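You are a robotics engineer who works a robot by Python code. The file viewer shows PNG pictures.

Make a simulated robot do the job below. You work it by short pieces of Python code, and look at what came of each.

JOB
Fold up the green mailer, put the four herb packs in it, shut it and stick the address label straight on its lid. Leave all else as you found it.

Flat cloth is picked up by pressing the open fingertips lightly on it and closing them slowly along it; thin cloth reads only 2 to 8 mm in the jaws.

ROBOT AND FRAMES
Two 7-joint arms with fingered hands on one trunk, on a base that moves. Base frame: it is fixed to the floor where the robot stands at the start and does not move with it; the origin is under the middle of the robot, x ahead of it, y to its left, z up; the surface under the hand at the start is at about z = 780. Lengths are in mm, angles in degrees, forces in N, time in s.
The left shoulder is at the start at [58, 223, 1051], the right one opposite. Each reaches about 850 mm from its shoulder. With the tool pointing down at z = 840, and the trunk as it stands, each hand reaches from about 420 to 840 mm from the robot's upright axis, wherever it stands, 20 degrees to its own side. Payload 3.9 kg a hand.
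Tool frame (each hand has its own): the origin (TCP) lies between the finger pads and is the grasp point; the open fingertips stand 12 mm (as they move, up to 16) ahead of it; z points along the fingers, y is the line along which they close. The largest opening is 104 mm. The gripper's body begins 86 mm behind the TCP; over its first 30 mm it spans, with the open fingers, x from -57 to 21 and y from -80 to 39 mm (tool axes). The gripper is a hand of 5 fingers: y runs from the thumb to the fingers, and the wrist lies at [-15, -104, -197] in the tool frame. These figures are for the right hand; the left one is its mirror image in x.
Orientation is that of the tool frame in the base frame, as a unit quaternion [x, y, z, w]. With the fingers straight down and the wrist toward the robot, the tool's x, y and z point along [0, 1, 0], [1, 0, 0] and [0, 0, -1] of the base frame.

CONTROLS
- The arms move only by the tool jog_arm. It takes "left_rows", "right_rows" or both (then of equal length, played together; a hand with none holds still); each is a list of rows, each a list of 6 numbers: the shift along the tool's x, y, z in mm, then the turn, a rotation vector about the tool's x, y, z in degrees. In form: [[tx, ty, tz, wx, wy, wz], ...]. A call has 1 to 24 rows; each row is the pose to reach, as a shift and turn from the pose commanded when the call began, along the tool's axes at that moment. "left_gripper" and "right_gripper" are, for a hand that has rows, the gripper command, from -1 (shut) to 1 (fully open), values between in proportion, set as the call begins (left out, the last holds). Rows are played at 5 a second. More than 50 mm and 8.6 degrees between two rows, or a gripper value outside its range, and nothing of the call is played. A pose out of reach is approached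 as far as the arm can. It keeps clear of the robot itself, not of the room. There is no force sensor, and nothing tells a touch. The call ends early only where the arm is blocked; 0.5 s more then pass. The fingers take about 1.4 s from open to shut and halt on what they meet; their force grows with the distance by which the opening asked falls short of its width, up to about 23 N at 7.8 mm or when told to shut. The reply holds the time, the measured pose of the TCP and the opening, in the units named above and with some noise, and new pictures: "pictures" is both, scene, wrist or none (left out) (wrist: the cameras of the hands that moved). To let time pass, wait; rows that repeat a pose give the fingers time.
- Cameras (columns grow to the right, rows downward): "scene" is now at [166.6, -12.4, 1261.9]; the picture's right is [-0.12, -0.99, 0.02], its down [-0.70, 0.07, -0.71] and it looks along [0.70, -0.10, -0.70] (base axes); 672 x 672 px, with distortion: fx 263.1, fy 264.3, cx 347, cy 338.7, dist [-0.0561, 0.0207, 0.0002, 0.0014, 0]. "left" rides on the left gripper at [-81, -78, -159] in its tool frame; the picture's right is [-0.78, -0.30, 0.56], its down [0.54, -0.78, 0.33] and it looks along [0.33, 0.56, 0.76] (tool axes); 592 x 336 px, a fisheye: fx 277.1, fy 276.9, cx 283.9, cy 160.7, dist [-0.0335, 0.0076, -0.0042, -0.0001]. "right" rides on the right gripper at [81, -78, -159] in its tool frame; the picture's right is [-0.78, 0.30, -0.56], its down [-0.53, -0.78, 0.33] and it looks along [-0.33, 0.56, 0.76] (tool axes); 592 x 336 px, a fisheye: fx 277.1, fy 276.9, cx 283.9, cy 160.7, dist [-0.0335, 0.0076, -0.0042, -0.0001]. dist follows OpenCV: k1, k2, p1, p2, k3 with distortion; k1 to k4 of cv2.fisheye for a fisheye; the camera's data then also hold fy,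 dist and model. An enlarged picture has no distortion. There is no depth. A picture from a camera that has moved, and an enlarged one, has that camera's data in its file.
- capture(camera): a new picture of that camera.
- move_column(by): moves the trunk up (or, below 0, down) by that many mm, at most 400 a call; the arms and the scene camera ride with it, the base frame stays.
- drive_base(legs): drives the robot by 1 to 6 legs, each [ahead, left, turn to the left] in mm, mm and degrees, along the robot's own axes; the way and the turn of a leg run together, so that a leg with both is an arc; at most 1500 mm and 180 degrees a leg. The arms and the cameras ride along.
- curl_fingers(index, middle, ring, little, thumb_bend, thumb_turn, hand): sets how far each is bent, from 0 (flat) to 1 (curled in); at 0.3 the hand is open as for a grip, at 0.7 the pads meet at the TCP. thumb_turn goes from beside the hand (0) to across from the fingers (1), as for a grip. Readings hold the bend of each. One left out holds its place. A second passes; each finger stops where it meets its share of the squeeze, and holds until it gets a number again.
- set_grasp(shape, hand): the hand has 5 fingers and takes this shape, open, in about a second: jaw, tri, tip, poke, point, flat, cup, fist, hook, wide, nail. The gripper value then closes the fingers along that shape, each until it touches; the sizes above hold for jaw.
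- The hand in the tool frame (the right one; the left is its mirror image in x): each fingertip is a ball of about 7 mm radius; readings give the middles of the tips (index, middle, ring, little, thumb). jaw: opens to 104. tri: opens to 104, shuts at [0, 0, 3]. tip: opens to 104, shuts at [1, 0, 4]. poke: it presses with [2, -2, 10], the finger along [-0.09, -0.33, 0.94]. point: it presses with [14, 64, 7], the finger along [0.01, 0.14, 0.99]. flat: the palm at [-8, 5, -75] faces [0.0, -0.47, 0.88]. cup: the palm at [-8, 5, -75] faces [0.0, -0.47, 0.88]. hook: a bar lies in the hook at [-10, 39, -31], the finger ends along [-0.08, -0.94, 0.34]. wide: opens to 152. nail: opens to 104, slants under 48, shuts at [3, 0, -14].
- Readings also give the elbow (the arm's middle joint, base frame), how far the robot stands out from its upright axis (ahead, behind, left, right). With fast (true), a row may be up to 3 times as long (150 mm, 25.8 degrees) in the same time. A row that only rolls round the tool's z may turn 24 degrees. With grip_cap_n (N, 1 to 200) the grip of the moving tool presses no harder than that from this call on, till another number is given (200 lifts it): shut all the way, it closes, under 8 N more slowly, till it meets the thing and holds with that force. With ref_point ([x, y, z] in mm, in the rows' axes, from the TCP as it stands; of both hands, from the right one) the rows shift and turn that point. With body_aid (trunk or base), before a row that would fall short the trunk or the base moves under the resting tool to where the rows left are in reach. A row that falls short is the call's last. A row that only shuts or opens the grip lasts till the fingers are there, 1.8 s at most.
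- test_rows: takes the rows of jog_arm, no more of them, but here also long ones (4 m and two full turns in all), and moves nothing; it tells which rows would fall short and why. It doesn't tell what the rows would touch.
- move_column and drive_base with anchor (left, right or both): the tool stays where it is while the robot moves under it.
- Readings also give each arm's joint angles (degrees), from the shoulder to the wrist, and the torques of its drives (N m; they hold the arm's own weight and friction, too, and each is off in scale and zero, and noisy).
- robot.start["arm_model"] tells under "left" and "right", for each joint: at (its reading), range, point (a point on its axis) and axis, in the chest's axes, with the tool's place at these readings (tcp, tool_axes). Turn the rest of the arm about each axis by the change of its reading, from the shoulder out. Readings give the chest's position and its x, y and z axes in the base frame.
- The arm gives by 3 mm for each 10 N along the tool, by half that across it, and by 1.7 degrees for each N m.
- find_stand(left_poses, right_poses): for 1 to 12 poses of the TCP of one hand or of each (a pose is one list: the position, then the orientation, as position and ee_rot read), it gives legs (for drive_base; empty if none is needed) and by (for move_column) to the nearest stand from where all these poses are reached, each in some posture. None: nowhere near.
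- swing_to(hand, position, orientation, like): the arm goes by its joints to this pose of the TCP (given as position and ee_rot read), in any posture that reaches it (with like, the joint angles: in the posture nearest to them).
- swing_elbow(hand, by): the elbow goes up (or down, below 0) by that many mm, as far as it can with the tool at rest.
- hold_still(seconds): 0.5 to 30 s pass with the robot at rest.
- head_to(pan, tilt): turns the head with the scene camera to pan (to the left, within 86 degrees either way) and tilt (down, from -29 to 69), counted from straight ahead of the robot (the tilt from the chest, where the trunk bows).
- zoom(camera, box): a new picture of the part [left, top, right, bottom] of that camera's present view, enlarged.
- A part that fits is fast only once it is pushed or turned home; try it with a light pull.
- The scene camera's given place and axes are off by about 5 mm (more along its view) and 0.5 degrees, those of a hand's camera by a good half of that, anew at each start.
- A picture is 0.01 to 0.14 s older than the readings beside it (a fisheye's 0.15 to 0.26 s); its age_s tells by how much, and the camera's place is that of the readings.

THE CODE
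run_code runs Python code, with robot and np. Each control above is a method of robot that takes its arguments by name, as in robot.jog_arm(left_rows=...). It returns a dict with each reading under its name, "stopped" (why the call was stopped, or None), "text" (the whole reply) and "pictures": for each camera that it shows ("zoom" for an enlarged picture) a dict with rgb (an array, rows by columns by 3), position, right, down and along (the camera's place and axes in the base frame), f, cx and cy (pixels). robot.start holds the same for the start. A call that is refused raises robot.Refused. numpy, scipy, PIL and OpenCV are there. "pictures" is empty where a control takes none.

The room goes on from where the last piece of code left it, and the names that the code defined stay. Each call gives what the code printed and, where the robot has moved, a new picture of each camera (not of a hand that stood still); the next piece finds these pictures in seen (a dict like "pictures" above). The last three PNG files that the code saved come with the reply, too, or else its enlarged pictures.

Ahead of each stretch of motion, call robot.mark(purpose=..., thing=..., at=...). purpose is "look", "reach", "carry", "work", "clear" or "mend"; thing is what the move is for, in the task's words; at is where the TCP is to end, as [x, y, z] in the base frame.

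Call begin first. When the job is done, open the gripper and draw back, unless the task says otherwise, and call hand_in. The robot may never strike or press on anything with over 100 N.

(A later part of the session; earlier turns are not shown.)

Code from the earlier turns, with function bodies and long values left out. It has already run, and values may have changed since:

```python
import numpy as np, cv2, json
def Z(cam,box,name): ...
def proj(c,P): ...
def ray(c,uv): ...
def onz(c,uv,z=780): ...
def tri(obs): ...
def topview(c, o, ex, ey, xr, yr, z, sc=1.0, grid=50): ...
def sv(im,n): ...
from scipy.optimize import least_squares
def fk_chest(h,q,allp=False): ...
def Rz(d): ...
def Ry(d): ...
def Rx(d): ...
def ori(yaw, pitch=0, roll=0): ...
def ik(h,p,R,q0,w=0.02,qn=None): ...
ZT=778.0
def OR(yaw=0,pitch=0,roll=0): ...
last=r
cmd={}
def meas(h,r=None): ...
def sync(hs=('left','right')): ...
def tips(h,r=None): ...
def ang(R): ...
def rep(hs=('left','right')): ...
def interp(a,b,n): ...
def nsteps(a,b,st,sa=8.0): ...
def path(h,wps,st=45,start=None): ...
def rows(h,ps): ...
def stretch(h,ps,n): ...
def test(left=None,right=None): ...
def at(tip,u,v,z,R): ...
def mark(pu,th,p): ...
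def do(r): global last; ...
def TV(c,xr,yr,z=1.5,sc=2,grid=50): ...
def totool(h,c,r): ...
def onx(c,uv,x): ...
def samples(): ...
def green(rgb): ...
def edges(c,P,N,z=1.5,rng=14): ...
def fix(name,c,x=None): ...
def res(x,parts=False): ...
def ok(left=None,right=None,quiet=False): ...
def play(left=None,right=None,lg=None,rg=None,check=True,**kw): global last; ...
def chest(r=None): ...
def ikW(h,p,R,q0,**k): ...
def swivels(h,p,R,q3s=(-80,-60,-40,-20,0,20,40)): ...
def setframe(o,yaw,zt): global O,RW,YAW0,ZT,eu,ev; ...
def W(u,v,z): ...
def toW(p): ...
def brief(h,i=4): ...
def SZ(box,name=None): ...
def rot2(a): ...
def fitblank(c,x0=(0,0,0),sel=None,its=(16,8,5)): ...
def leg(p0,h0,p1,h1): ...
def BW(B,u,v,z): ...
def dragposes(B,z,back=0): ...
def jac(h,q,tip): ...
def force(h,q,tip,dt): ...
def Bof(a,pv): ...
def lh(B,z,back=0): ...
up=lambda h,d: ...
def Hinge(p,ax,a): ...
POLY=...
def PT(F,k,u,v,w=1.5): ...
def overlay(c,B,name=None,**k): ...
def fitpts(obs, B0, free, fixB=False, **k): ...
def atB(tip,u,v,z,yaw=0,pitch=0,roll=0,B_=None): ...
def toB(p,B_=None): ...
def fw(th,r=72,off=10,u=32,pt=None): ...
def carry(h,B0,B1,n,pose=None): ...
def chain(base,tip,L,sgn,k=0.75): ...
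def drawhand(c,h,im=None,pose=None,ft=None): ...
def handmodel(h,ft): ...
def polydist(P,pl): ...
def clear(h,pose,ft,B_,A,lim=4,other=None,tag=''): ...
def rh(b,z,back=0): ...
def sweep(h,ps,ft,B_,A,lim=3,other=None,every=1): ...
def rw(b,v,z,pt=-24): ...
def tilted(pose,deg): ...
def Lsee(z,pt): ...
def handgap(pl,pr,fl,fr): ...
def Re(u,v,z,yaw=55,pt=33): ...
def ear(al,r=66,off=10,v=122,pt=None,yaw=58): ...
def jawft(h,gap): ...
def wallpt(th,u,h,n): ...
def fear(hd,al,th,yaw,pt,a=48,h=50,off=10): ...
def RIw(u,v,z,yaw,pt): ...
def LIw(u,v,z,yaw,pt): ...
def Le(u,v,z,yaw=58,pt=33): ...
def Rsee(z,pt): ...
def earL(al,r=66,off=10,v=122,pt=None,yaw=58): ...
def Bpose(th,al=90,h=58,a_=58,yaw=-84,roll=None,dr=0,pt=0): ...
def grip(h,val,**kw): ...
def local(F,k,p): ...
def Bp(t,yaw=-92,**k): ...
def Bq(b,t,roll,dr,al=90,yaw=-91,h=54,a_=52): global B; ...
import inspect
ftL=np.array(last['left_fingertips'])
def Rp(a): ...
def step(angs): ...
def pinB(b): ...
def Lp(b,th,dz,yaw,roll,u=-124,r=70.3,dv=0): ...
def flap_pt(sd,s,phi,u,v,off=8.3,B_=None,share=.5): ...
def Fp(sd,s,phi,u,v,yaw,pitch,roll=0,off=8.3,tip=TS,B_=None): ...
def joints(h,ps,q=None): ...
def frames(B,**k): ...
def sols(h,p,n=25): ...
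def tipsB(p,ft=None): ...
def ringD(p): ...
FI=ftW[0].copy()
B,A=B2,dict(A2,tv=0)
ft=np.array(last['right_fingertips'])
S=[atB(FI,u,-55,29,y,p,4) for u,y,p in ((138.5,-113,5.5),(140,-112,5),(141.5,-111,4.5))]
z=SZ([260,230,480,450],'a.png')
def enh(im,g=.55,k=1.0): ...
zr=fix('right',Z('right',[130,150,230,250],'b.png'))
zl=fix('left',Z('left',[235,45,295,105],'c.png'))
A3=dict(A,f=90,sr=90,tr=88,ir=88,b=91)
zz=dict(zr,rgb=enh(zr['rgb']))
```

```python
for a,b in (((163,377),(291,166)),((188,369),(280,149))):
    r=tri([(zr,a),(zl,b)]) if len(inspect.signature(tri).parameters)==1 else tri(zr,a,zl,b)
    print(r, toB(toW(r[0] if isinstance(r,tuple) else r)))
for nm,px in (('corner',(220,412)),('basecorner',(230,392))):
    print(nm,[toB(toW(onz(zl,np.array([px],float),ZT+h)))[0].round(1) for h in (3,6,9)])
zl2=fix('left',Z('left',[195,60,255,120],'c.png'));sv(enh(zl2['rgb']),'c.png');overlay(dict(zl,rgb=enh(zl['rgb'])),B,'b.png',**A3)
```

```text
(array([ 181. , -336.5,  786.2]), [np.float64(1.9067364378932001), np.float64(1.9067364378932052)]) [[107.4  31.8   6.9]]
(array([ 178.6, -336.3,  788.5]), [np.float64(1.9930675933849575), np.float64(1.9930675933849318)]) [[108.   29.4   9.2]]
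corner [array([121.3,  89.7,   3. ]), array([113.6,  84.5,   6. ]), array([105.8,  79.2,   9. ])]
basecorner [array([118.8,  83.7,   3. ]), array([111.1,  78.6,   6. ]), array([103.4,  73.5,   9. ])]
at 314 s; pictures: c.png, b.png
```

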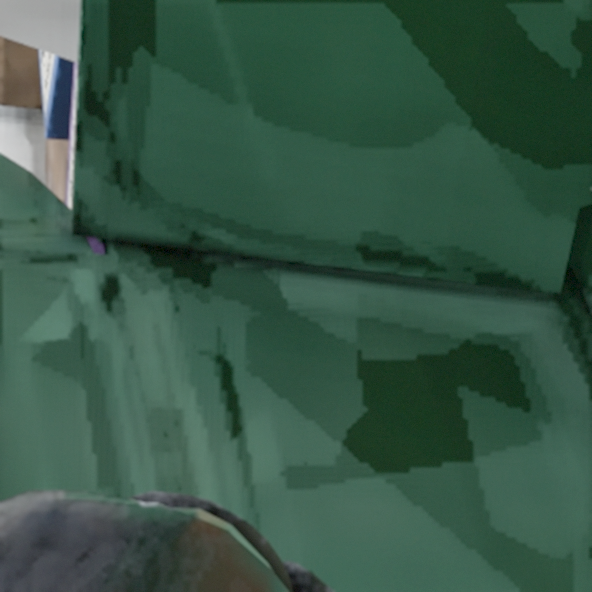

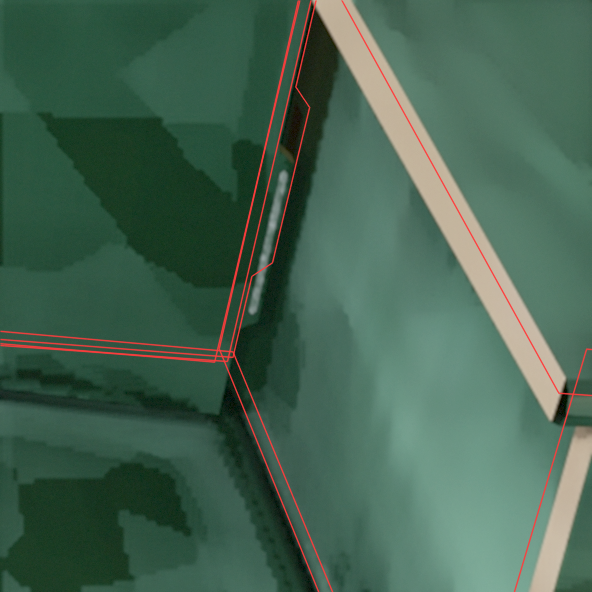

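```python
z1=SZ([385,295,415,325],'a.png');zr1=fix('right',Z('right',[50,90,110,150],'b.png'));sv(enh(zr1['rgb']),'b.png');z2=SZ([375,335,425,385],'c.png')
```

```text
at 314 s; pictures: a.png, b.png, c.png
```

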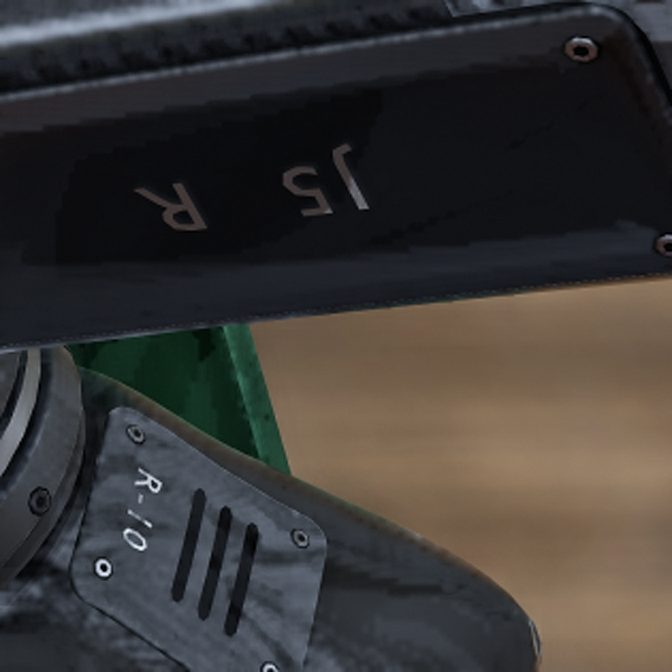

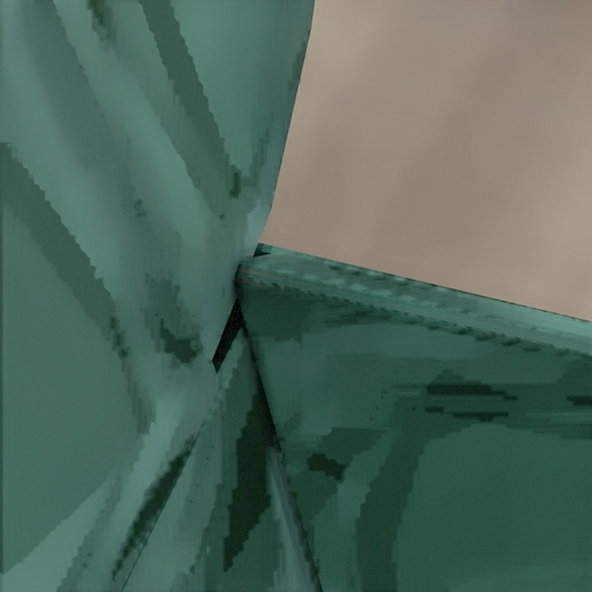

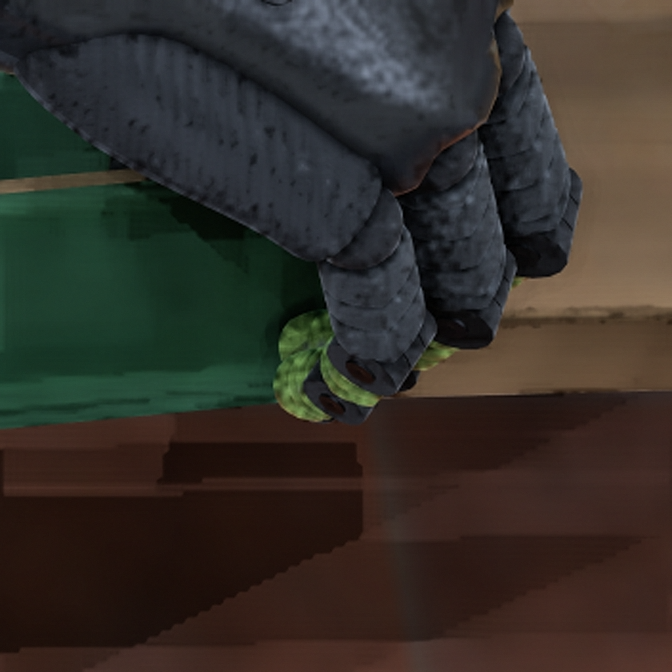

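```python
def fitw(obs,B0,free,fixB=False,**k):
    def f(x):
        a=dict(k);a.update(zip(free,x[3:]));F=frames(B0 if fixB else x[:3],**a)
        return np.concatenate([(proj(c,W(*PT(F,n,u,v,w)))[0]-px)*np.linalg.norm(W(*PT(F,n,u,v,w))-c['position'])/c['f'] for c,n,u,v,w,px in obs]+[(x[:3]-B0)*1e-2])
    r=least_squares(f,np.r_[B0,[k.get(n,0) for n in free]].astype(float),loss='soft_l1',f_scale=1)
    a=dict(k);a.update(zip(free,np.round(r.x[3:],1).tolist()));print('B',r.x[:3],{n:a[n] for n in free},'res mm',np.abs(r.fun[:-3]).reshape(-1,2).max(1).round(1))
    return r.x[:3],a
def over2(c,B_,name,panels,g=.55,**k):
    F=frames(B_,**k);im=enh(c['rgb'],g).copy()
    for n in panels:
        pl=POLY[n]
        for w,col in ((3,(255,60,60)),(0,(255,255,0))):
            pts=[W(*PT(F,n,a[0]+(b[0]-a[0])*t,a[1]+(b[1]-a[1])*t,w)) for a,b in zip(pl,pl[1:]+pl[:1]) for t in np.linspace(0,1,8,endpoint=False)]
            pts=np.array(pts);d=(pts-c['position'])@c['along'];uv=proj(c,pts)
            for i in range(len(uv)):
                j=(i+1)%len(uv)
                if d[i]>20 and d[j]>20 and np.abs(uv[[i,j]]).max()<1e4: cv2.line(im,tuple((uv[i]*8).astype(int)),tuple((uv[j]*8).astype(int)),col,1,cv2.LINE_AA,3)
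    sv(im,name)
obs=[(z,'f',-126,-162.5,1.5,(111,383)),(z,'sl',-210,-83,3,(24,447)),(z,'lid',-116,323,3,(87,75)),(z,'lid',116,323,3,(412,54)),(z,'dr',188,289,3,(495,81)),(z,'f',12,-162.5,1.5,(288,367)),(z,'base',-129,-81.5,0,(122,436)),
(zr,'ir',298.5,29,0,(163,377)),(zr,'ir',295.5,26,0,(188,369)),(zr1,'ir',217,79,0,(240,265)),(zr1,'sr',210,83,0,(258,245)),(zr1,'b',116,162,3,(216,371)),
(zl,'ir',295.5,76,0,(220,412)),(zl,'ir',298.5,29,0,(291,166)),(zl2,'ir',217,79,0,(75,233))]
B2,A2=fitw(obs,B,['f','b','lid','sr','tr','ir'],**dict(A,f=90,sr=88,tr=60,ir=110))
over2(zr1,B2,'a.png',['b','sr','tr','ir','dr'],**A2);over2(z1,B2,'b.png',['sr','tr','ir'],**A2)
```

```text
B [18.9 20.9  4.2] {'f': 91.7, 'b': 90.9, 'lid': -0.8, 'sr': 89.1, 'tr': 48.9, 'ir': 121.1} res mm [0.6 0.5 2.3 1.  4.1 1.8 1.2 0.7 0.6 1.8 4.1 4.5 2.8 3.8 4.1]
at 314 s; pictures: a.png, b.png
```

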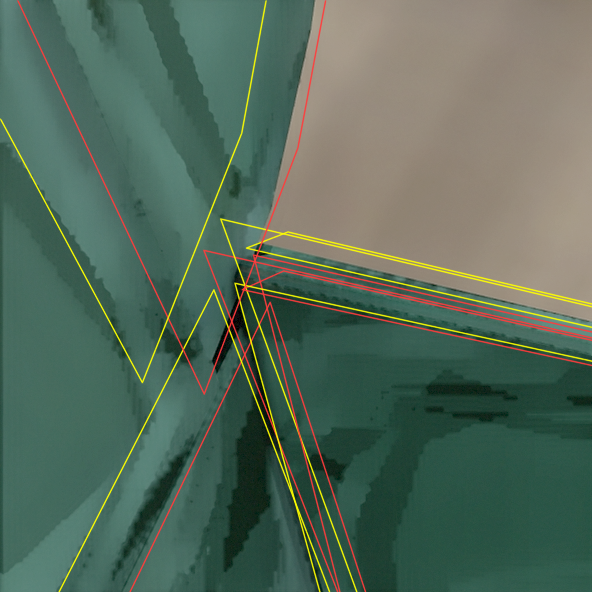

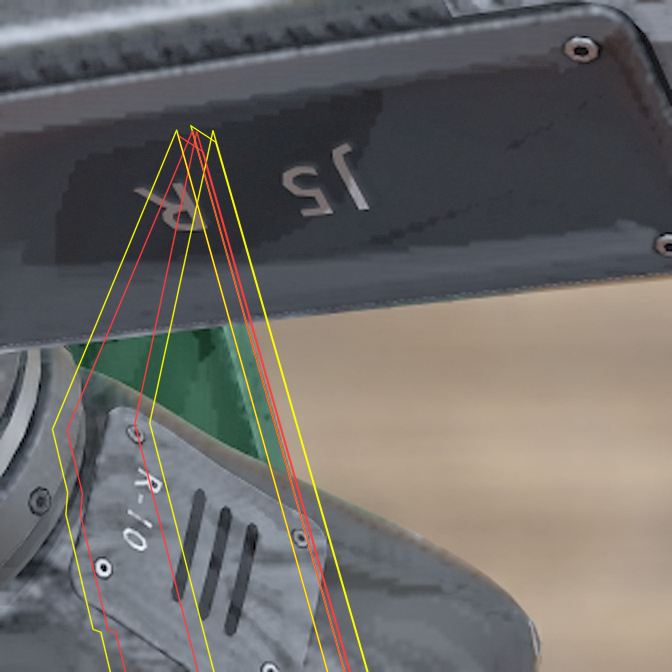

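```python
B,A=B2,A2
FI2=FI.copy();c0=toB(toW(cmd['right'][0]+cmd['right'][1]@FI))[0];print(c0,ang(cmd['right'][1]))
ft=np.array(last['right_fingertips'])
p0=cmd['right']
def down(d): return (p0[0]-np.array([0,0,d]),p0[1])
clear('right',down(16),ft,B,A,lim=6)
print(ok(right=[down(10),down(20),down(28)]))
mark('work','mailer right inner wall',down(22)[0])
for d in ([4,8,12],[16,20]):
    play(right=[down(x) for x in d]);brief('right');print(toB(tips('right')).round(1).tolist(),last['right_finger_gap'],[k for k in last if 'click' in k or 'hear' in k or 'sound' in k],last['text'].split('\n')[0:2],last['text'].split('\n')[-2:])
zl=fix('left',Z('left',[200,20,320,140],'c.png'));sv(enh(zl['rgb']),'c.png');zr=fix('right',Z('right',[60,80,300,320],'b.png'));sv(enh(zr['rgb']),'b.png')
```

```text
[140.7 -56.8  29. ] [-107.6    4.5    4. ]
 middleP-tr:-8 thumbT-ir:-8 middleP-sr:-8 palm-tr:-3 middleP-ir:-3 middleT-sr:-3 indexP-tr:-3 middleP-fr:-3 indexP-sr:-3
True
right err [-2.4  0.5  7.3] tip [131.2 -22.6  24.8] ypr [-107.6    5.2    4.2] [9.5, -0.78, 2.55, -1.51, -0.23, -2.34, 0.0] [0.0, -9.0, 1.0]
[[132.1, -55.7, 24.0], [132.5, -72.4, 23.6], [120.8, -87.4, 25.9], [113.9, -101.1, 36.4], [108.8, -51.6, 24.8]] 17.5 [] ['time_s: 315.0', 'left_position: [250.8, -123.4, 830.9]'] ['chest axes: [[0.91, -0.4127, -0.0399], [0.413, 0.9107, -0.0012], [0.0368, -0.0154, 0.9992]]', 'head pan, tilt: [0.1, 52.0]']
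right err [-1.5  1.2 13.4] tip [134.  -23.1  24.2] ypr [-107.4    5.2    4.4] [5.74, -1.52, 2.28, -1.51, 0.04, -3.57, -0.13] [-0.5, -6.7, -0.2]
[[133.1, -55.0, 22.2], [133.5, -71.7, 21.7], [122.8, -86.0, 23.4], [114.9, -100.5, 34.4], [111.6, -52.3, 24.2]] 18.3 [] ['time_s: 315.8', 'left_position: [250.8, -123.1, 830.9]'] ['chest axes: [[0.91, -0.4128, -0.0393], [0.4131, 0.9107, -0.0012], [0.0363, -0.0151, 0.9992]]', 'head pan, tilt: [0.1, 52.0]']
at 316 s; pictures: scene, right, c.png, b.png
```

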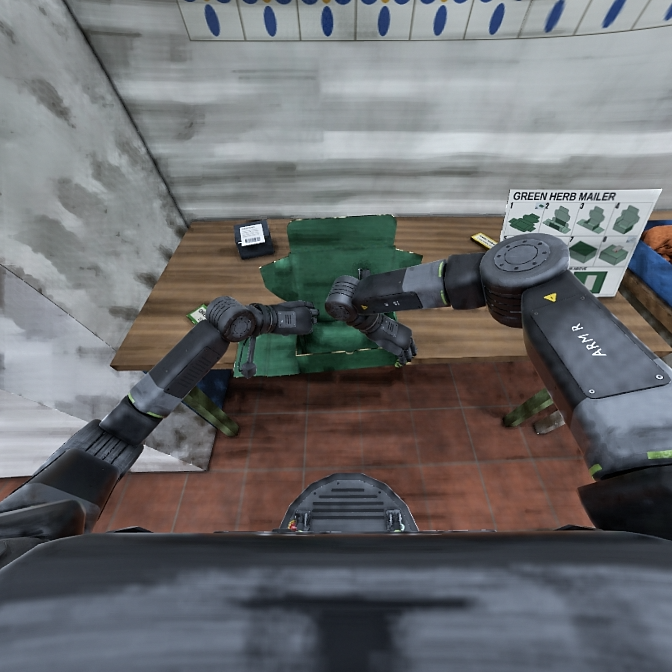

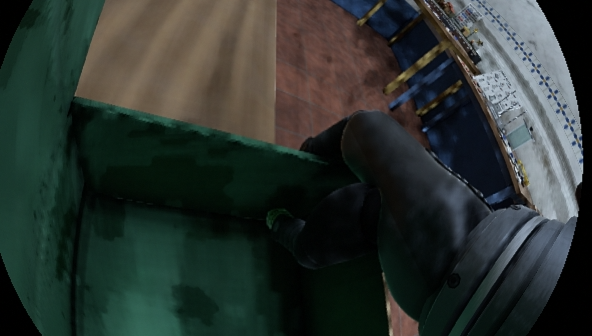

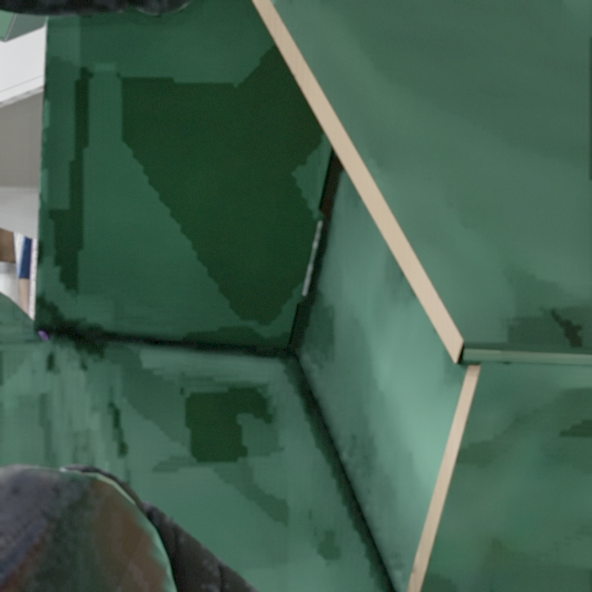

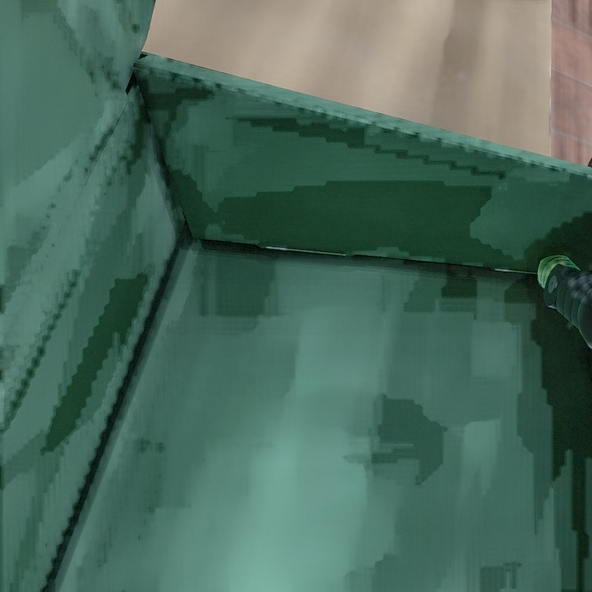

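```python
zr=fix('right',Z('right',[130,140,230,240],'b.png'));zl=fix('left',Z('left',[235,45,295,105],'c.png'))
sv(enh(zr['rgb']),'a.png');sv(enh(zl['rgb']),'c.png');zr1=fix('right',Z('right',[50,75,110,135],'b.png'));sv(enh(zr1['rgb']),'b.png');rep()
```

```text
t 315.8 stopped None
left tcp [-99.5  41.2  51.6] ypr [-88.    0.6  37.1] err [-1.4  1.4  7.9] gap 0.0 bend [0.68, 0.71, 0.57, 0.55, 0.74, 1.0]
   tips [[-92.7, 40.1, 43.7], [-95.4, 52.1, 55.4], [-76.0, 63.4, 68.7], [-72.1, 69.0, 87.2], [-104.8, 41.7, 50.7]]
   q [31.2, 35.2, -38.0, 103.9, 53.5, -53.8, -61.0] elb [-389.1 -298.2  156.9] tq [6.62, 3.6, 0.02, 2.58, 0.81, -0.98, 0.37]
right tcp [140.6 -24.7  24.7] ypr [-107.4    5.2    4.4] err [-1.5  1.2 13.4] gap 18.3 bend [0.65, 0.59, 0.63, 0.66, 0.65, 1.0]
   tips [[155.7, -24.2, 22.2], [157.4, -40.9, 21.7], [147.7, -55.9, 23.4], [140.9, -70.9, 34.4], [134.0, -23.1, 24.2]]
   q [88.2, 4.6, -119.7, 73.4, -92.2, 102.0, -2.9] elb [ 249.3 -134.5  357.8] tq [5.74, -1.52, 2.28, -1.51, 0.04, -3.57, -0.13]
at 316 s; pictures: a.png, c.png, b.png
```

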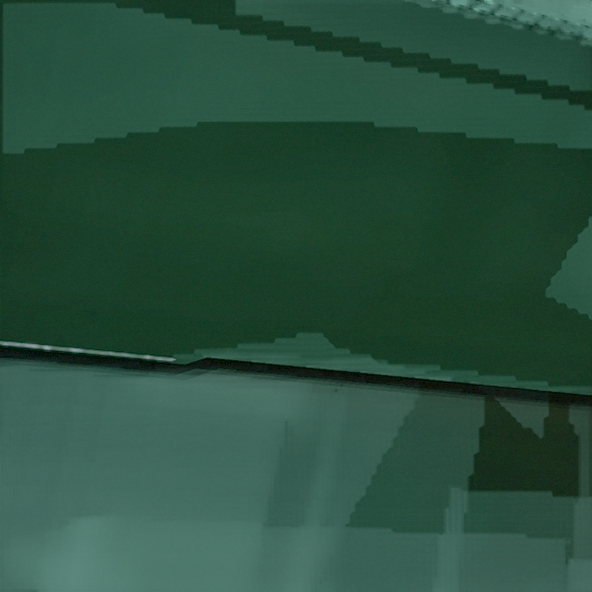

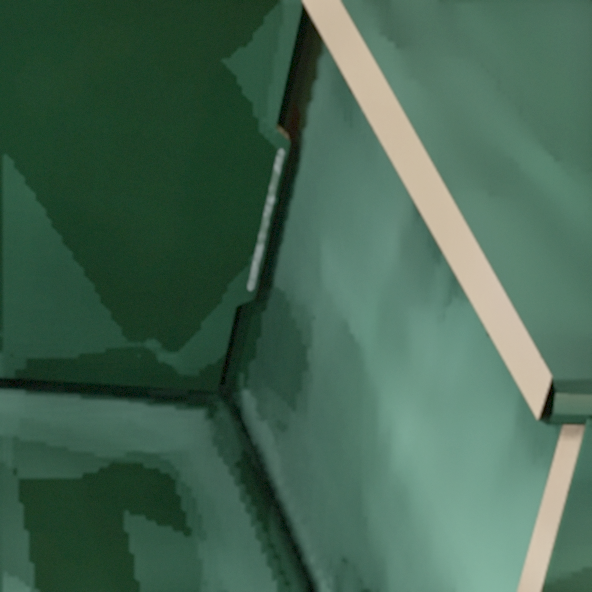

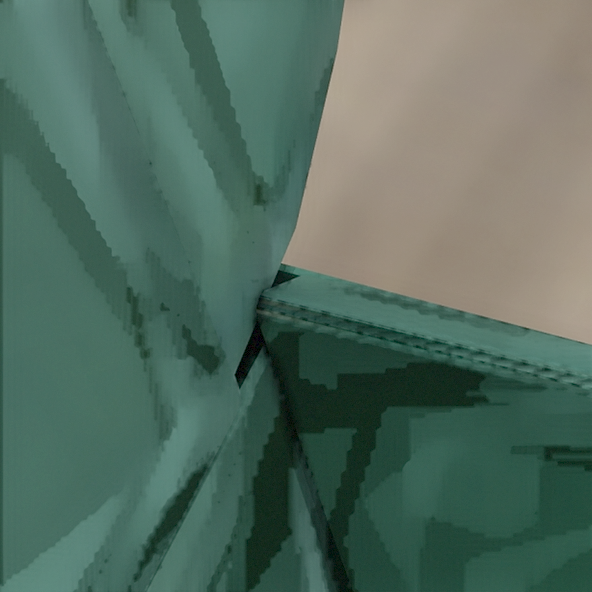

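```python
for a,b in (((182,366),(289,141)),((206,358),(278,127))):
    r=tri([(zr,a),(zl,b)]);print(np.round(r[1],1), toB(toW(r[0])))
print('basecorner',[toB(toW(onz(zl,np.array([(228,392)],float),ZT+h)))[0].round(1) for h in (3,)])
over2(zr1,B,'b.png',['b','sr','tr','ir','dr'],**dict(A,tr=70,ir=105))
clear('right',meas('right'),np.array(last['right_fingertips']),B,dict(A,tr=70,ir=105),lim=8)
```

```text
[1.2 1.2] [[116.1  29.3   4.3]]
[1.5 1.5] [[116.6  27.1   6.6]]
basecorner [array([120.5,  80.5,   3. ])]
 indexT-sr:-5 middleT-sr:-4 thumbT-ir:-4 middleP-sr:-4 ringT-f:-3 middleP-tr:-3 ringD-sr:-3 indexT-fr:-2 ringT-fr:-2
at 316 s; pictures: b.png
```

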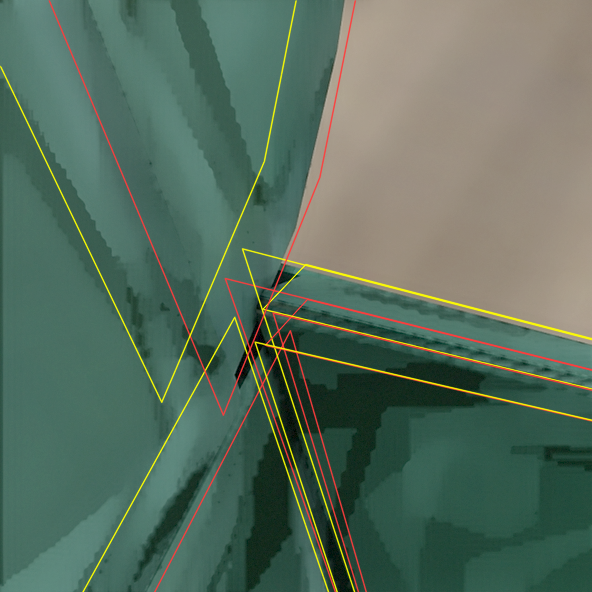

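```python
keys0=set(last)
play(right=[down(23),down(26)]);brief('right');print(toB(tips('right')).round(1).tolist(),last['right_finger_gap'],{k:last[k] for k in set(last)-keys0})
zr=fix('right',Z('right',[130,140,230,240],'b.png'));zl=fix('left',Z('left',[235,45,295,105],'c.png'))
sv(enh(zr['rgb']),'a.png');sv(enh(zl['rgb']),'c.png');zr1=fix('right',Z('right',[50,75,110,135],'b.png'));sv(enh(zr1['rgb']),'b.png')
```

```text
right err [-2.4  1.3 14.9] tip [136.6 -23.3  22.1] ypr [-107.4    5.6    4.4] [4.96, -1.14, 1.9, -1.16, 0.13, -3.98, -0.05] [0.4, -3.0, -2.2]
[[132.2, -54.8, 17.8], [132.6, -71.5, 17.3], [121.6, -87.1, 18.4], [113.9, -100.2, 30.0], [114.1, -52.7, 22.1]] 18.3 {}
at 317 s; pictures: scene, right, a.png, c.png, b.png
```

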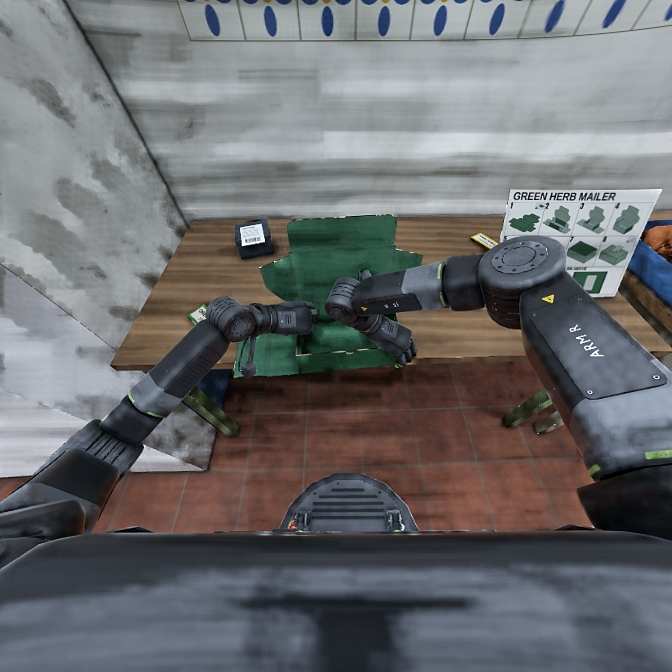

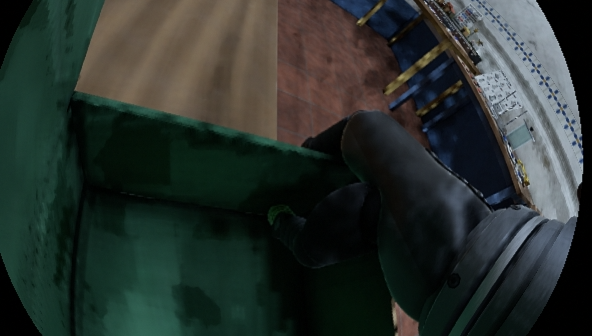

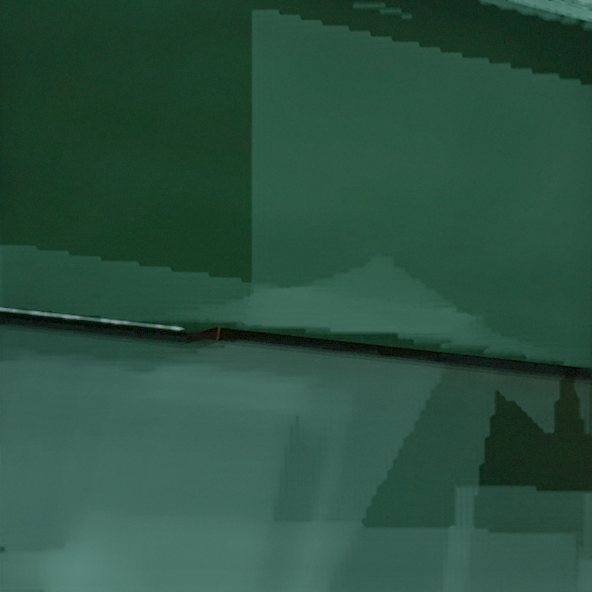

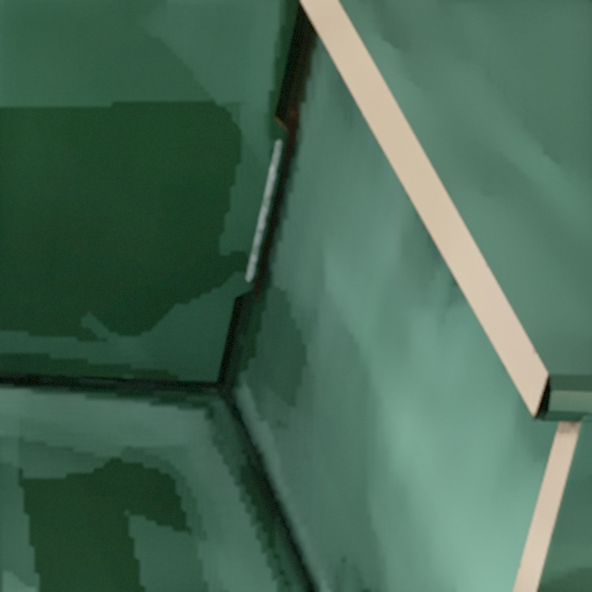

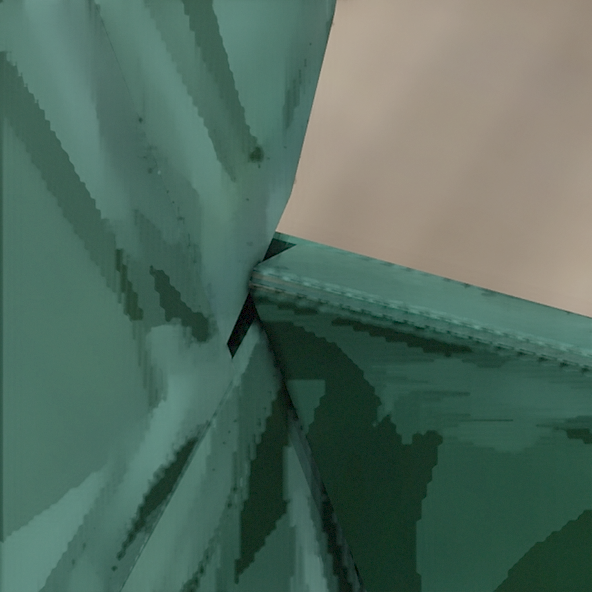

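```python
play(right=[down(29),down(32)]);brief('right');print(toB(tips('right')).round(1).tolist(),last['right_finger_gap'],{k:last[k] for k in set(last)-keys0})
zr=fix('right',Z('right',[130,135,230,235],'b.png'));zl=fix('left',Z('left',[235,45,295,105],'c.png'))
sv(enh(zr['rgb']),'a.png');sv(enh(zl['rgb']),'c.png');zr1=fix('right',Z('right',[50,70,110,130],'b.png'));sv(enh(zr1['rgb']),'b.png')
```

```text
right err [-1.5  1.  14.5] tip [137.2 -25.4  15. ] ypr [-107.4    5.5    4.4] [4.26, -0.62, 1.0, -1.14, 0.37, -3.55, -0.15] [-1.4, -2.9, -1.6]
[[133.1, -55.2, 11.3], [133.6, -71.6, 11.5], [122.0, -87.4, 13.7], [114.8, -100.7, 23.5], [114.5, -54.9, 15.0]] 18.2 {}
at 317 s; pictures: scene, right, a.png, c.png, b.png
```

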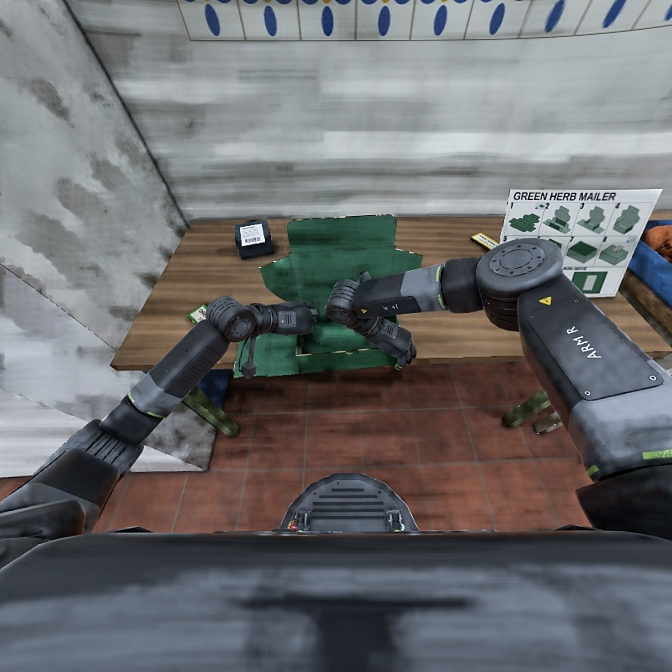

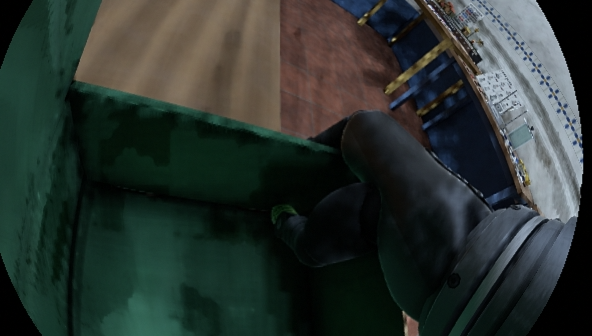

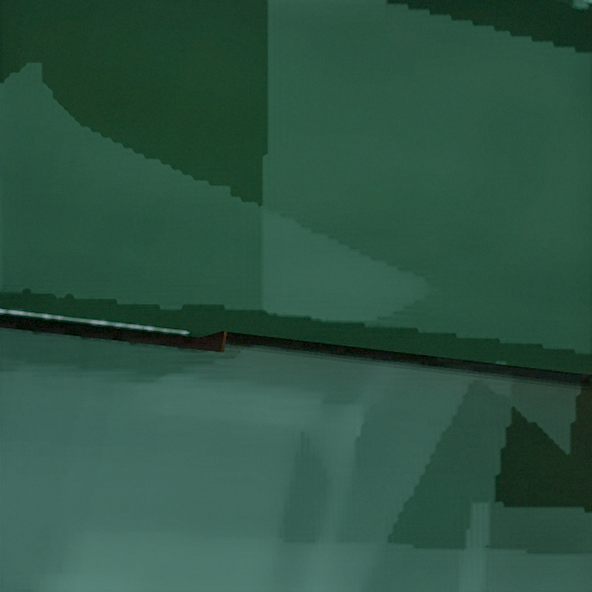

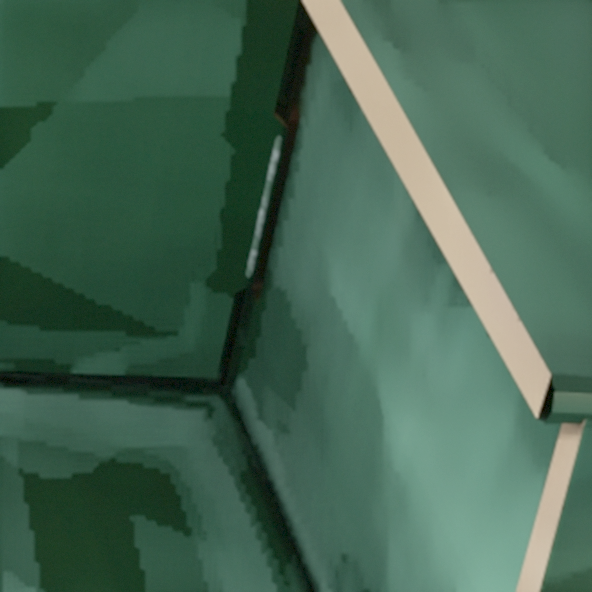

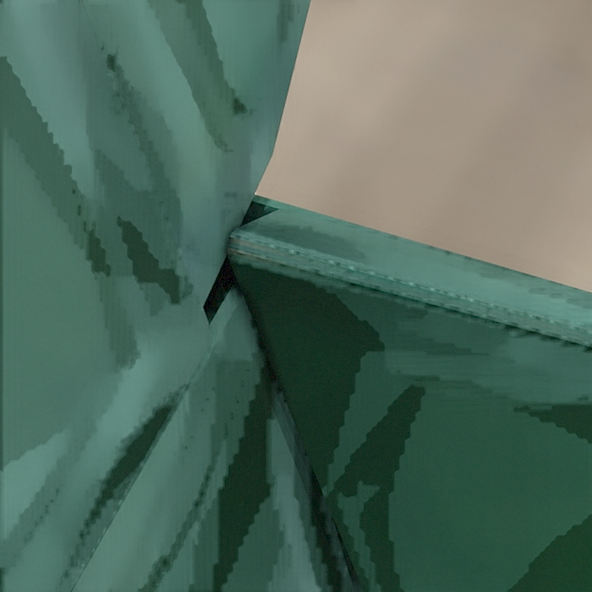

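```python
zl3=fix('left',Z('left',[150,0,270,120],'c.png'));sv(enh(zl3['rgb']),'c.png');zr3=fix('right',Z('right',[290,90,410,210],'b.png'));sv(enh(zr3['rgb']),'b.png')
z2=SZ([370,315,425,370]);sv(enh(z2['rgb'],.7),'a.png')
pr,Rr_=meas('right');F=frames(B,**dict(A,tr=70,ir=108))
for v in (-79,-60,-40,-20): print(v,((W(*PT(F,'tr',217,v,0))-pr)@Rr_).round(1))
```

```text
-79 [-14.7  21.9 -72.2]
-60 [  2.9  14.8 -71.5]
-40 [ 21.5   7.3 -70.8]
-20 [ 40.   -0.2 -70. ]
at 317 s; pictures: c.png, b.png, a.png
```

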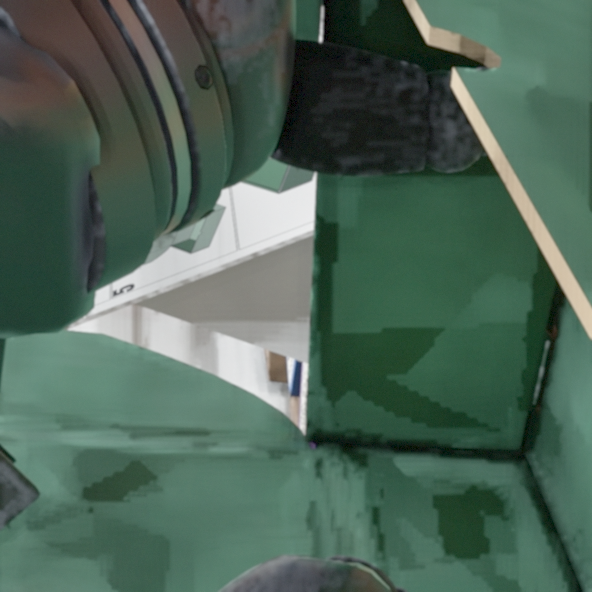

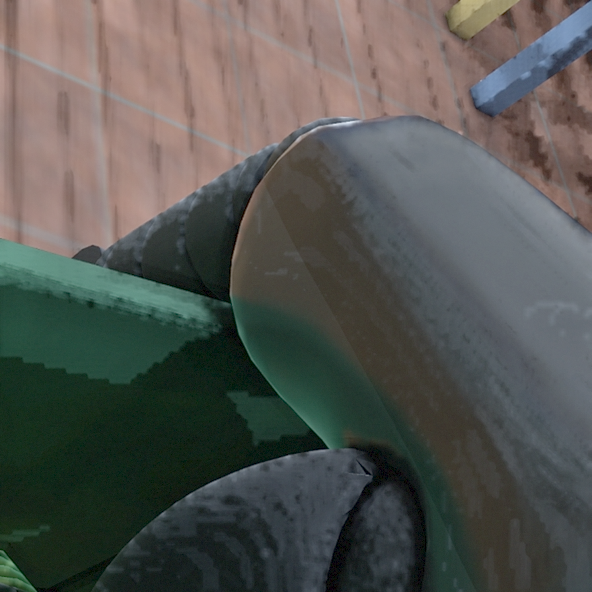

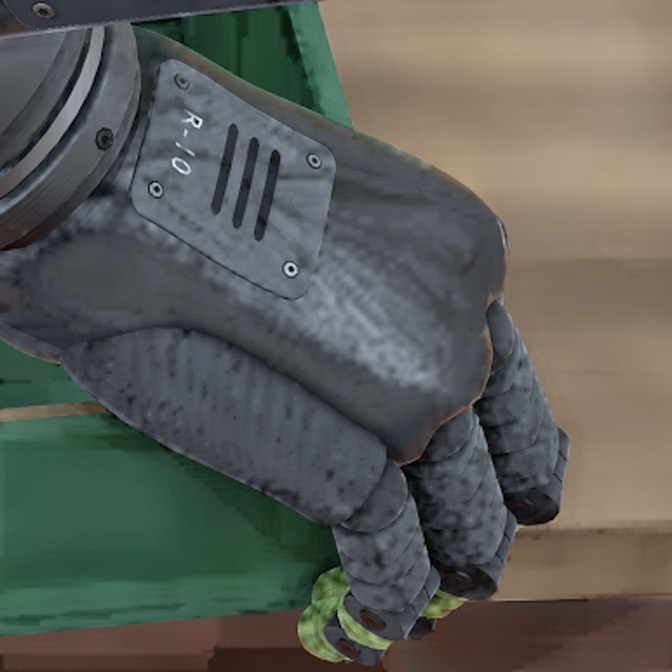

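```python
PC=np.array([2,5,1.])
def rotabout(pose,tip,R2,dz=0): 
    q=pose[0]+pose[1]@tip;return (q-R2@tip-np.array([0,0,dz]),R2)
base=cmd['right']
S=[rotabout(base,PC,OR(-107.6,6.5,5),1.5),rotabout(base,PC,OR(-107.6,8.5,6),3)]
print(ok(right=S),handgap(None,S,ftL,ft))
play(right=S);brief('right');print(toB(tips('right')).round(1).tolist(),last['right_finger_gap'],{k:last[k] for k in set(last)-keys0})
zr=fix('right',Z('right',[130,130,230,230],'b.png'));zl=fix('left',Z('left',[235,45,295,105],'c.png'))
sv(enh(zr['rgb']),'a.png');sv(enh(zl['rgb']),'c.png');zr1=fix('right',Z('right',[50,60,110,120],'b.png'));sv(enh(zr1['rgb']),'b.png')
```

```text
True (35, 'palm', 'wrist')
right err [-0.8  0.2 16.9] tip [138.4 -27.2  14. ] ypr [-107.2    8.5    5.9] [2.76, -1.17, 1.43, -0.81, 0.39, -4.38, 0.19] [-2.2, -1.9, -1.7]
[[133.8, -56.0, 11.2], [134.4, -71.8, 11.9], [122.5, -88.1, 12.8], [114.8, -101.5, 22.1], [115.6, -56.8, 14.0]] 18.1 {}
at 318 s; pictures: scene, right, a.png, c.png, b.png
```

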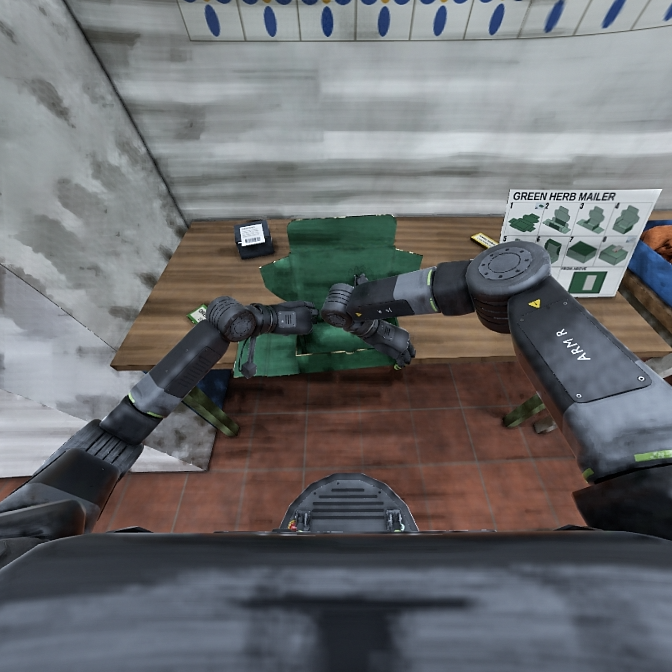

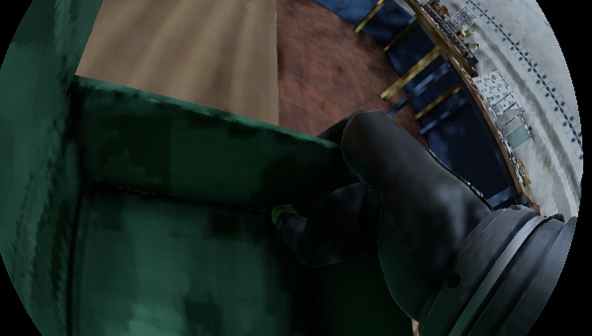

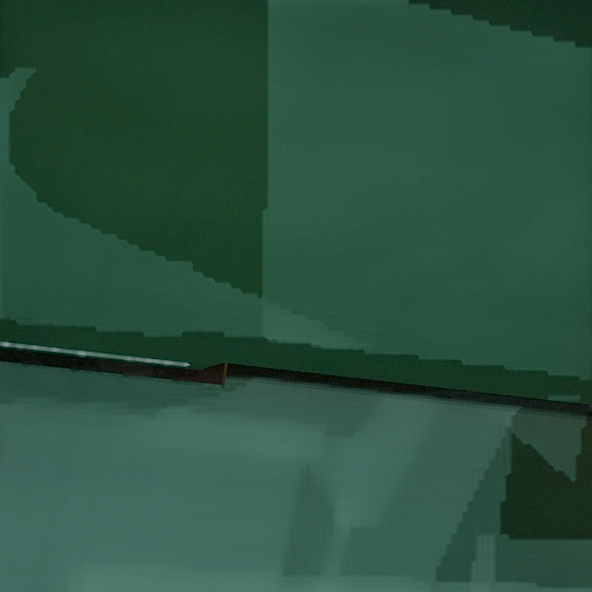

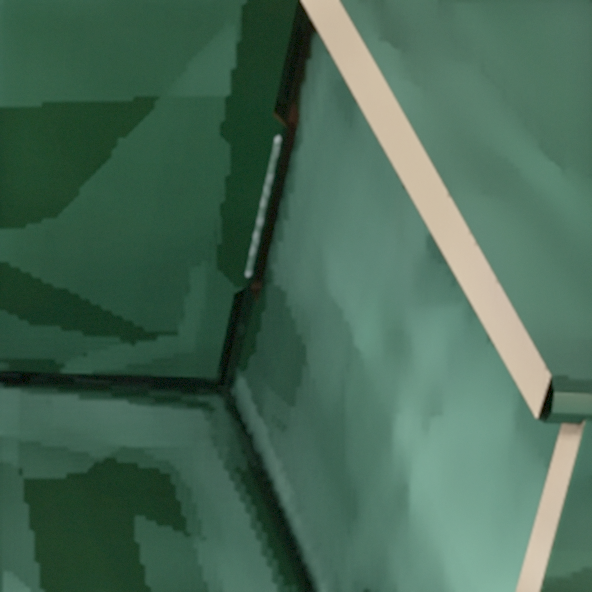

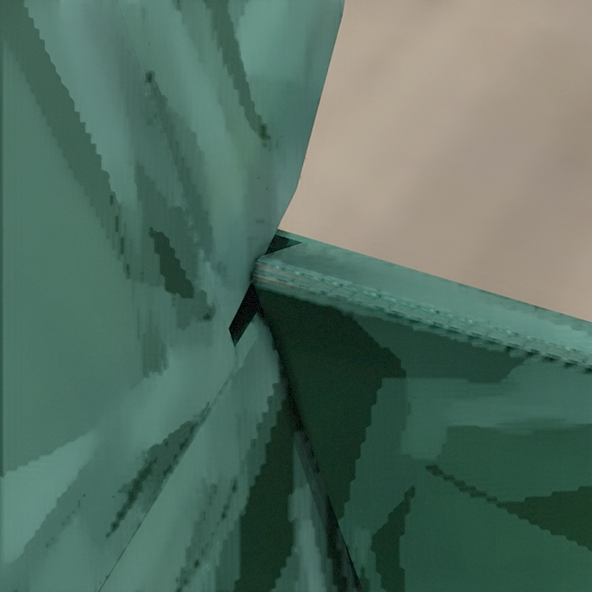

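```python
for a,b in (((193,367),(287,126)),((217,362),(276,114)),((223,385),(298,118))):
    r=tri([(zr,a),(zl,b)]);print(np.round(r[1],1), toB(toW(r[0])))
zl=fix('left',Z('left',[250,50,280,80],'c.png'));sv(enh(zl['rgb'],.5),'c.png')
zr2=fix('right',Z('right',[225,185,285,245],'b.png'));sv(enh(zr2['rgb']),'b.png')
zr3=fix('right',Z('right',[80,160,140,220],'a.png'));sv(enh(zr3['rgb']),'a.png')
```

```text
[0.8 0.8] [[122.4  30.3   2.5]]
[1. 1.] [[122.1  28.2   5. ]]
[1.4 1.4] [[120.3  27.2   2. ]]
at 318 s; pictures: c.png, b.png, a.png
```

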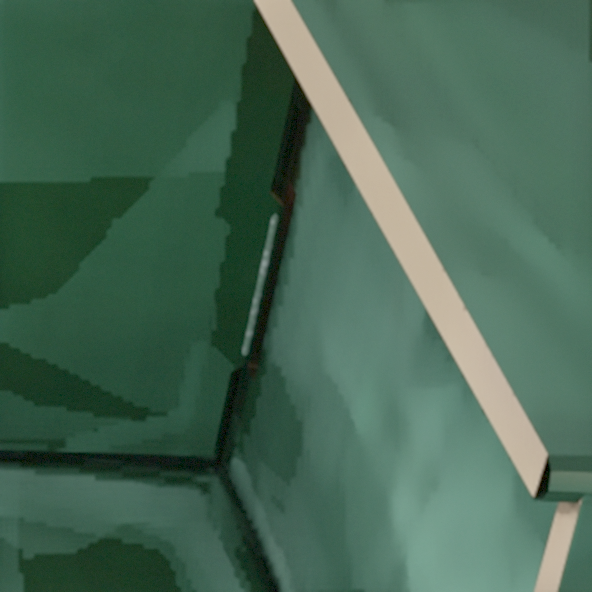

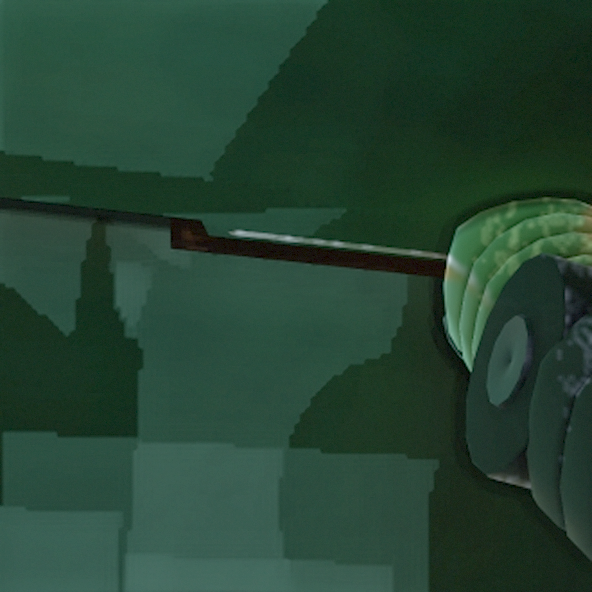

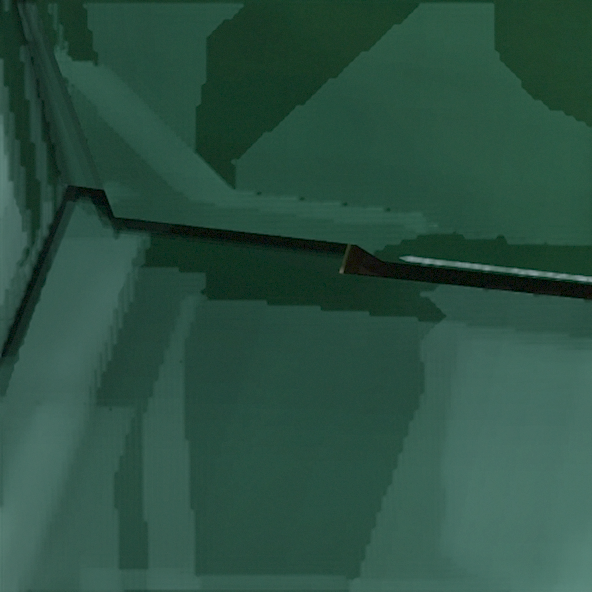

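```python
PI=np.array([5,10,4.])
base=cmd['right']
S=[rotabout(base,PI,OR(-107.6,p,r),dz) for p,r,dz in ((4,5,-4),(-2,4,-7),(-7,4,-8),(-11,4,-8))]
ft=np.array(last['right_fingertips'])
pm=meas('right');clear('right',rotabout(pm,PI,OR(-107.4,-11,4),0),ft,B,dict(A,tr=69,ir=112),lim=4)
play(right=S);brief('right');brief('left');print(toB(tips('right')).round(1).tolist(),last['right_finger_gap'],{k:last[k] for k in set(last)-keys0})
zr=fix('right',Z('right',[60,80,380,336],'b.png'));sv(enh(zr['rgb']),'b.png');zl=fix('left',Z('left',[235,45,295,105],'c.png'));sv(enh(zl['rgb']),'c.png')
zl3=fix('left',Z('left',[170,0,290,120],'a.png'));sv(enh(zl3['rgb']),'a.png')
```

```text
indexT-sr:-4 thumbT-ir:-3 thenar-ir:-3 middleT-sr:-3 thenar-tr:-2 ringT-f:-1 thumbT-fr:-1 indexT-fr:-1 ringT-sr:-0
right err [1.3 1.4 7.9] tip [139.  -25.8  16.2] ypr [-107.5  -10.4    4. ] [10.06, -0.89, 3.76, -1.36, -0.36, -1.87, 0.06] [-2.3, -5.2, -0.1]
left err [-0.6  2.1  8. ] tip [-103.6   41.4   50.3] ypr [-88.2   0.5  37.1] [6.49, 3.87, 0.65, 2.37, 0.72, -0.81, 0.29] [-1.1, -4.9, 0.9]
[[134.7, -54.4, 11.1], [135.4, -70.0, 8.1], [126.4, -86.1, 10.6], [121.8, -101.9, 21.0], [116.3, -55.4, 16.2]] 16.7 {}
at 319 s; pictures: scene, right, b.png, c.png, a.png
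```

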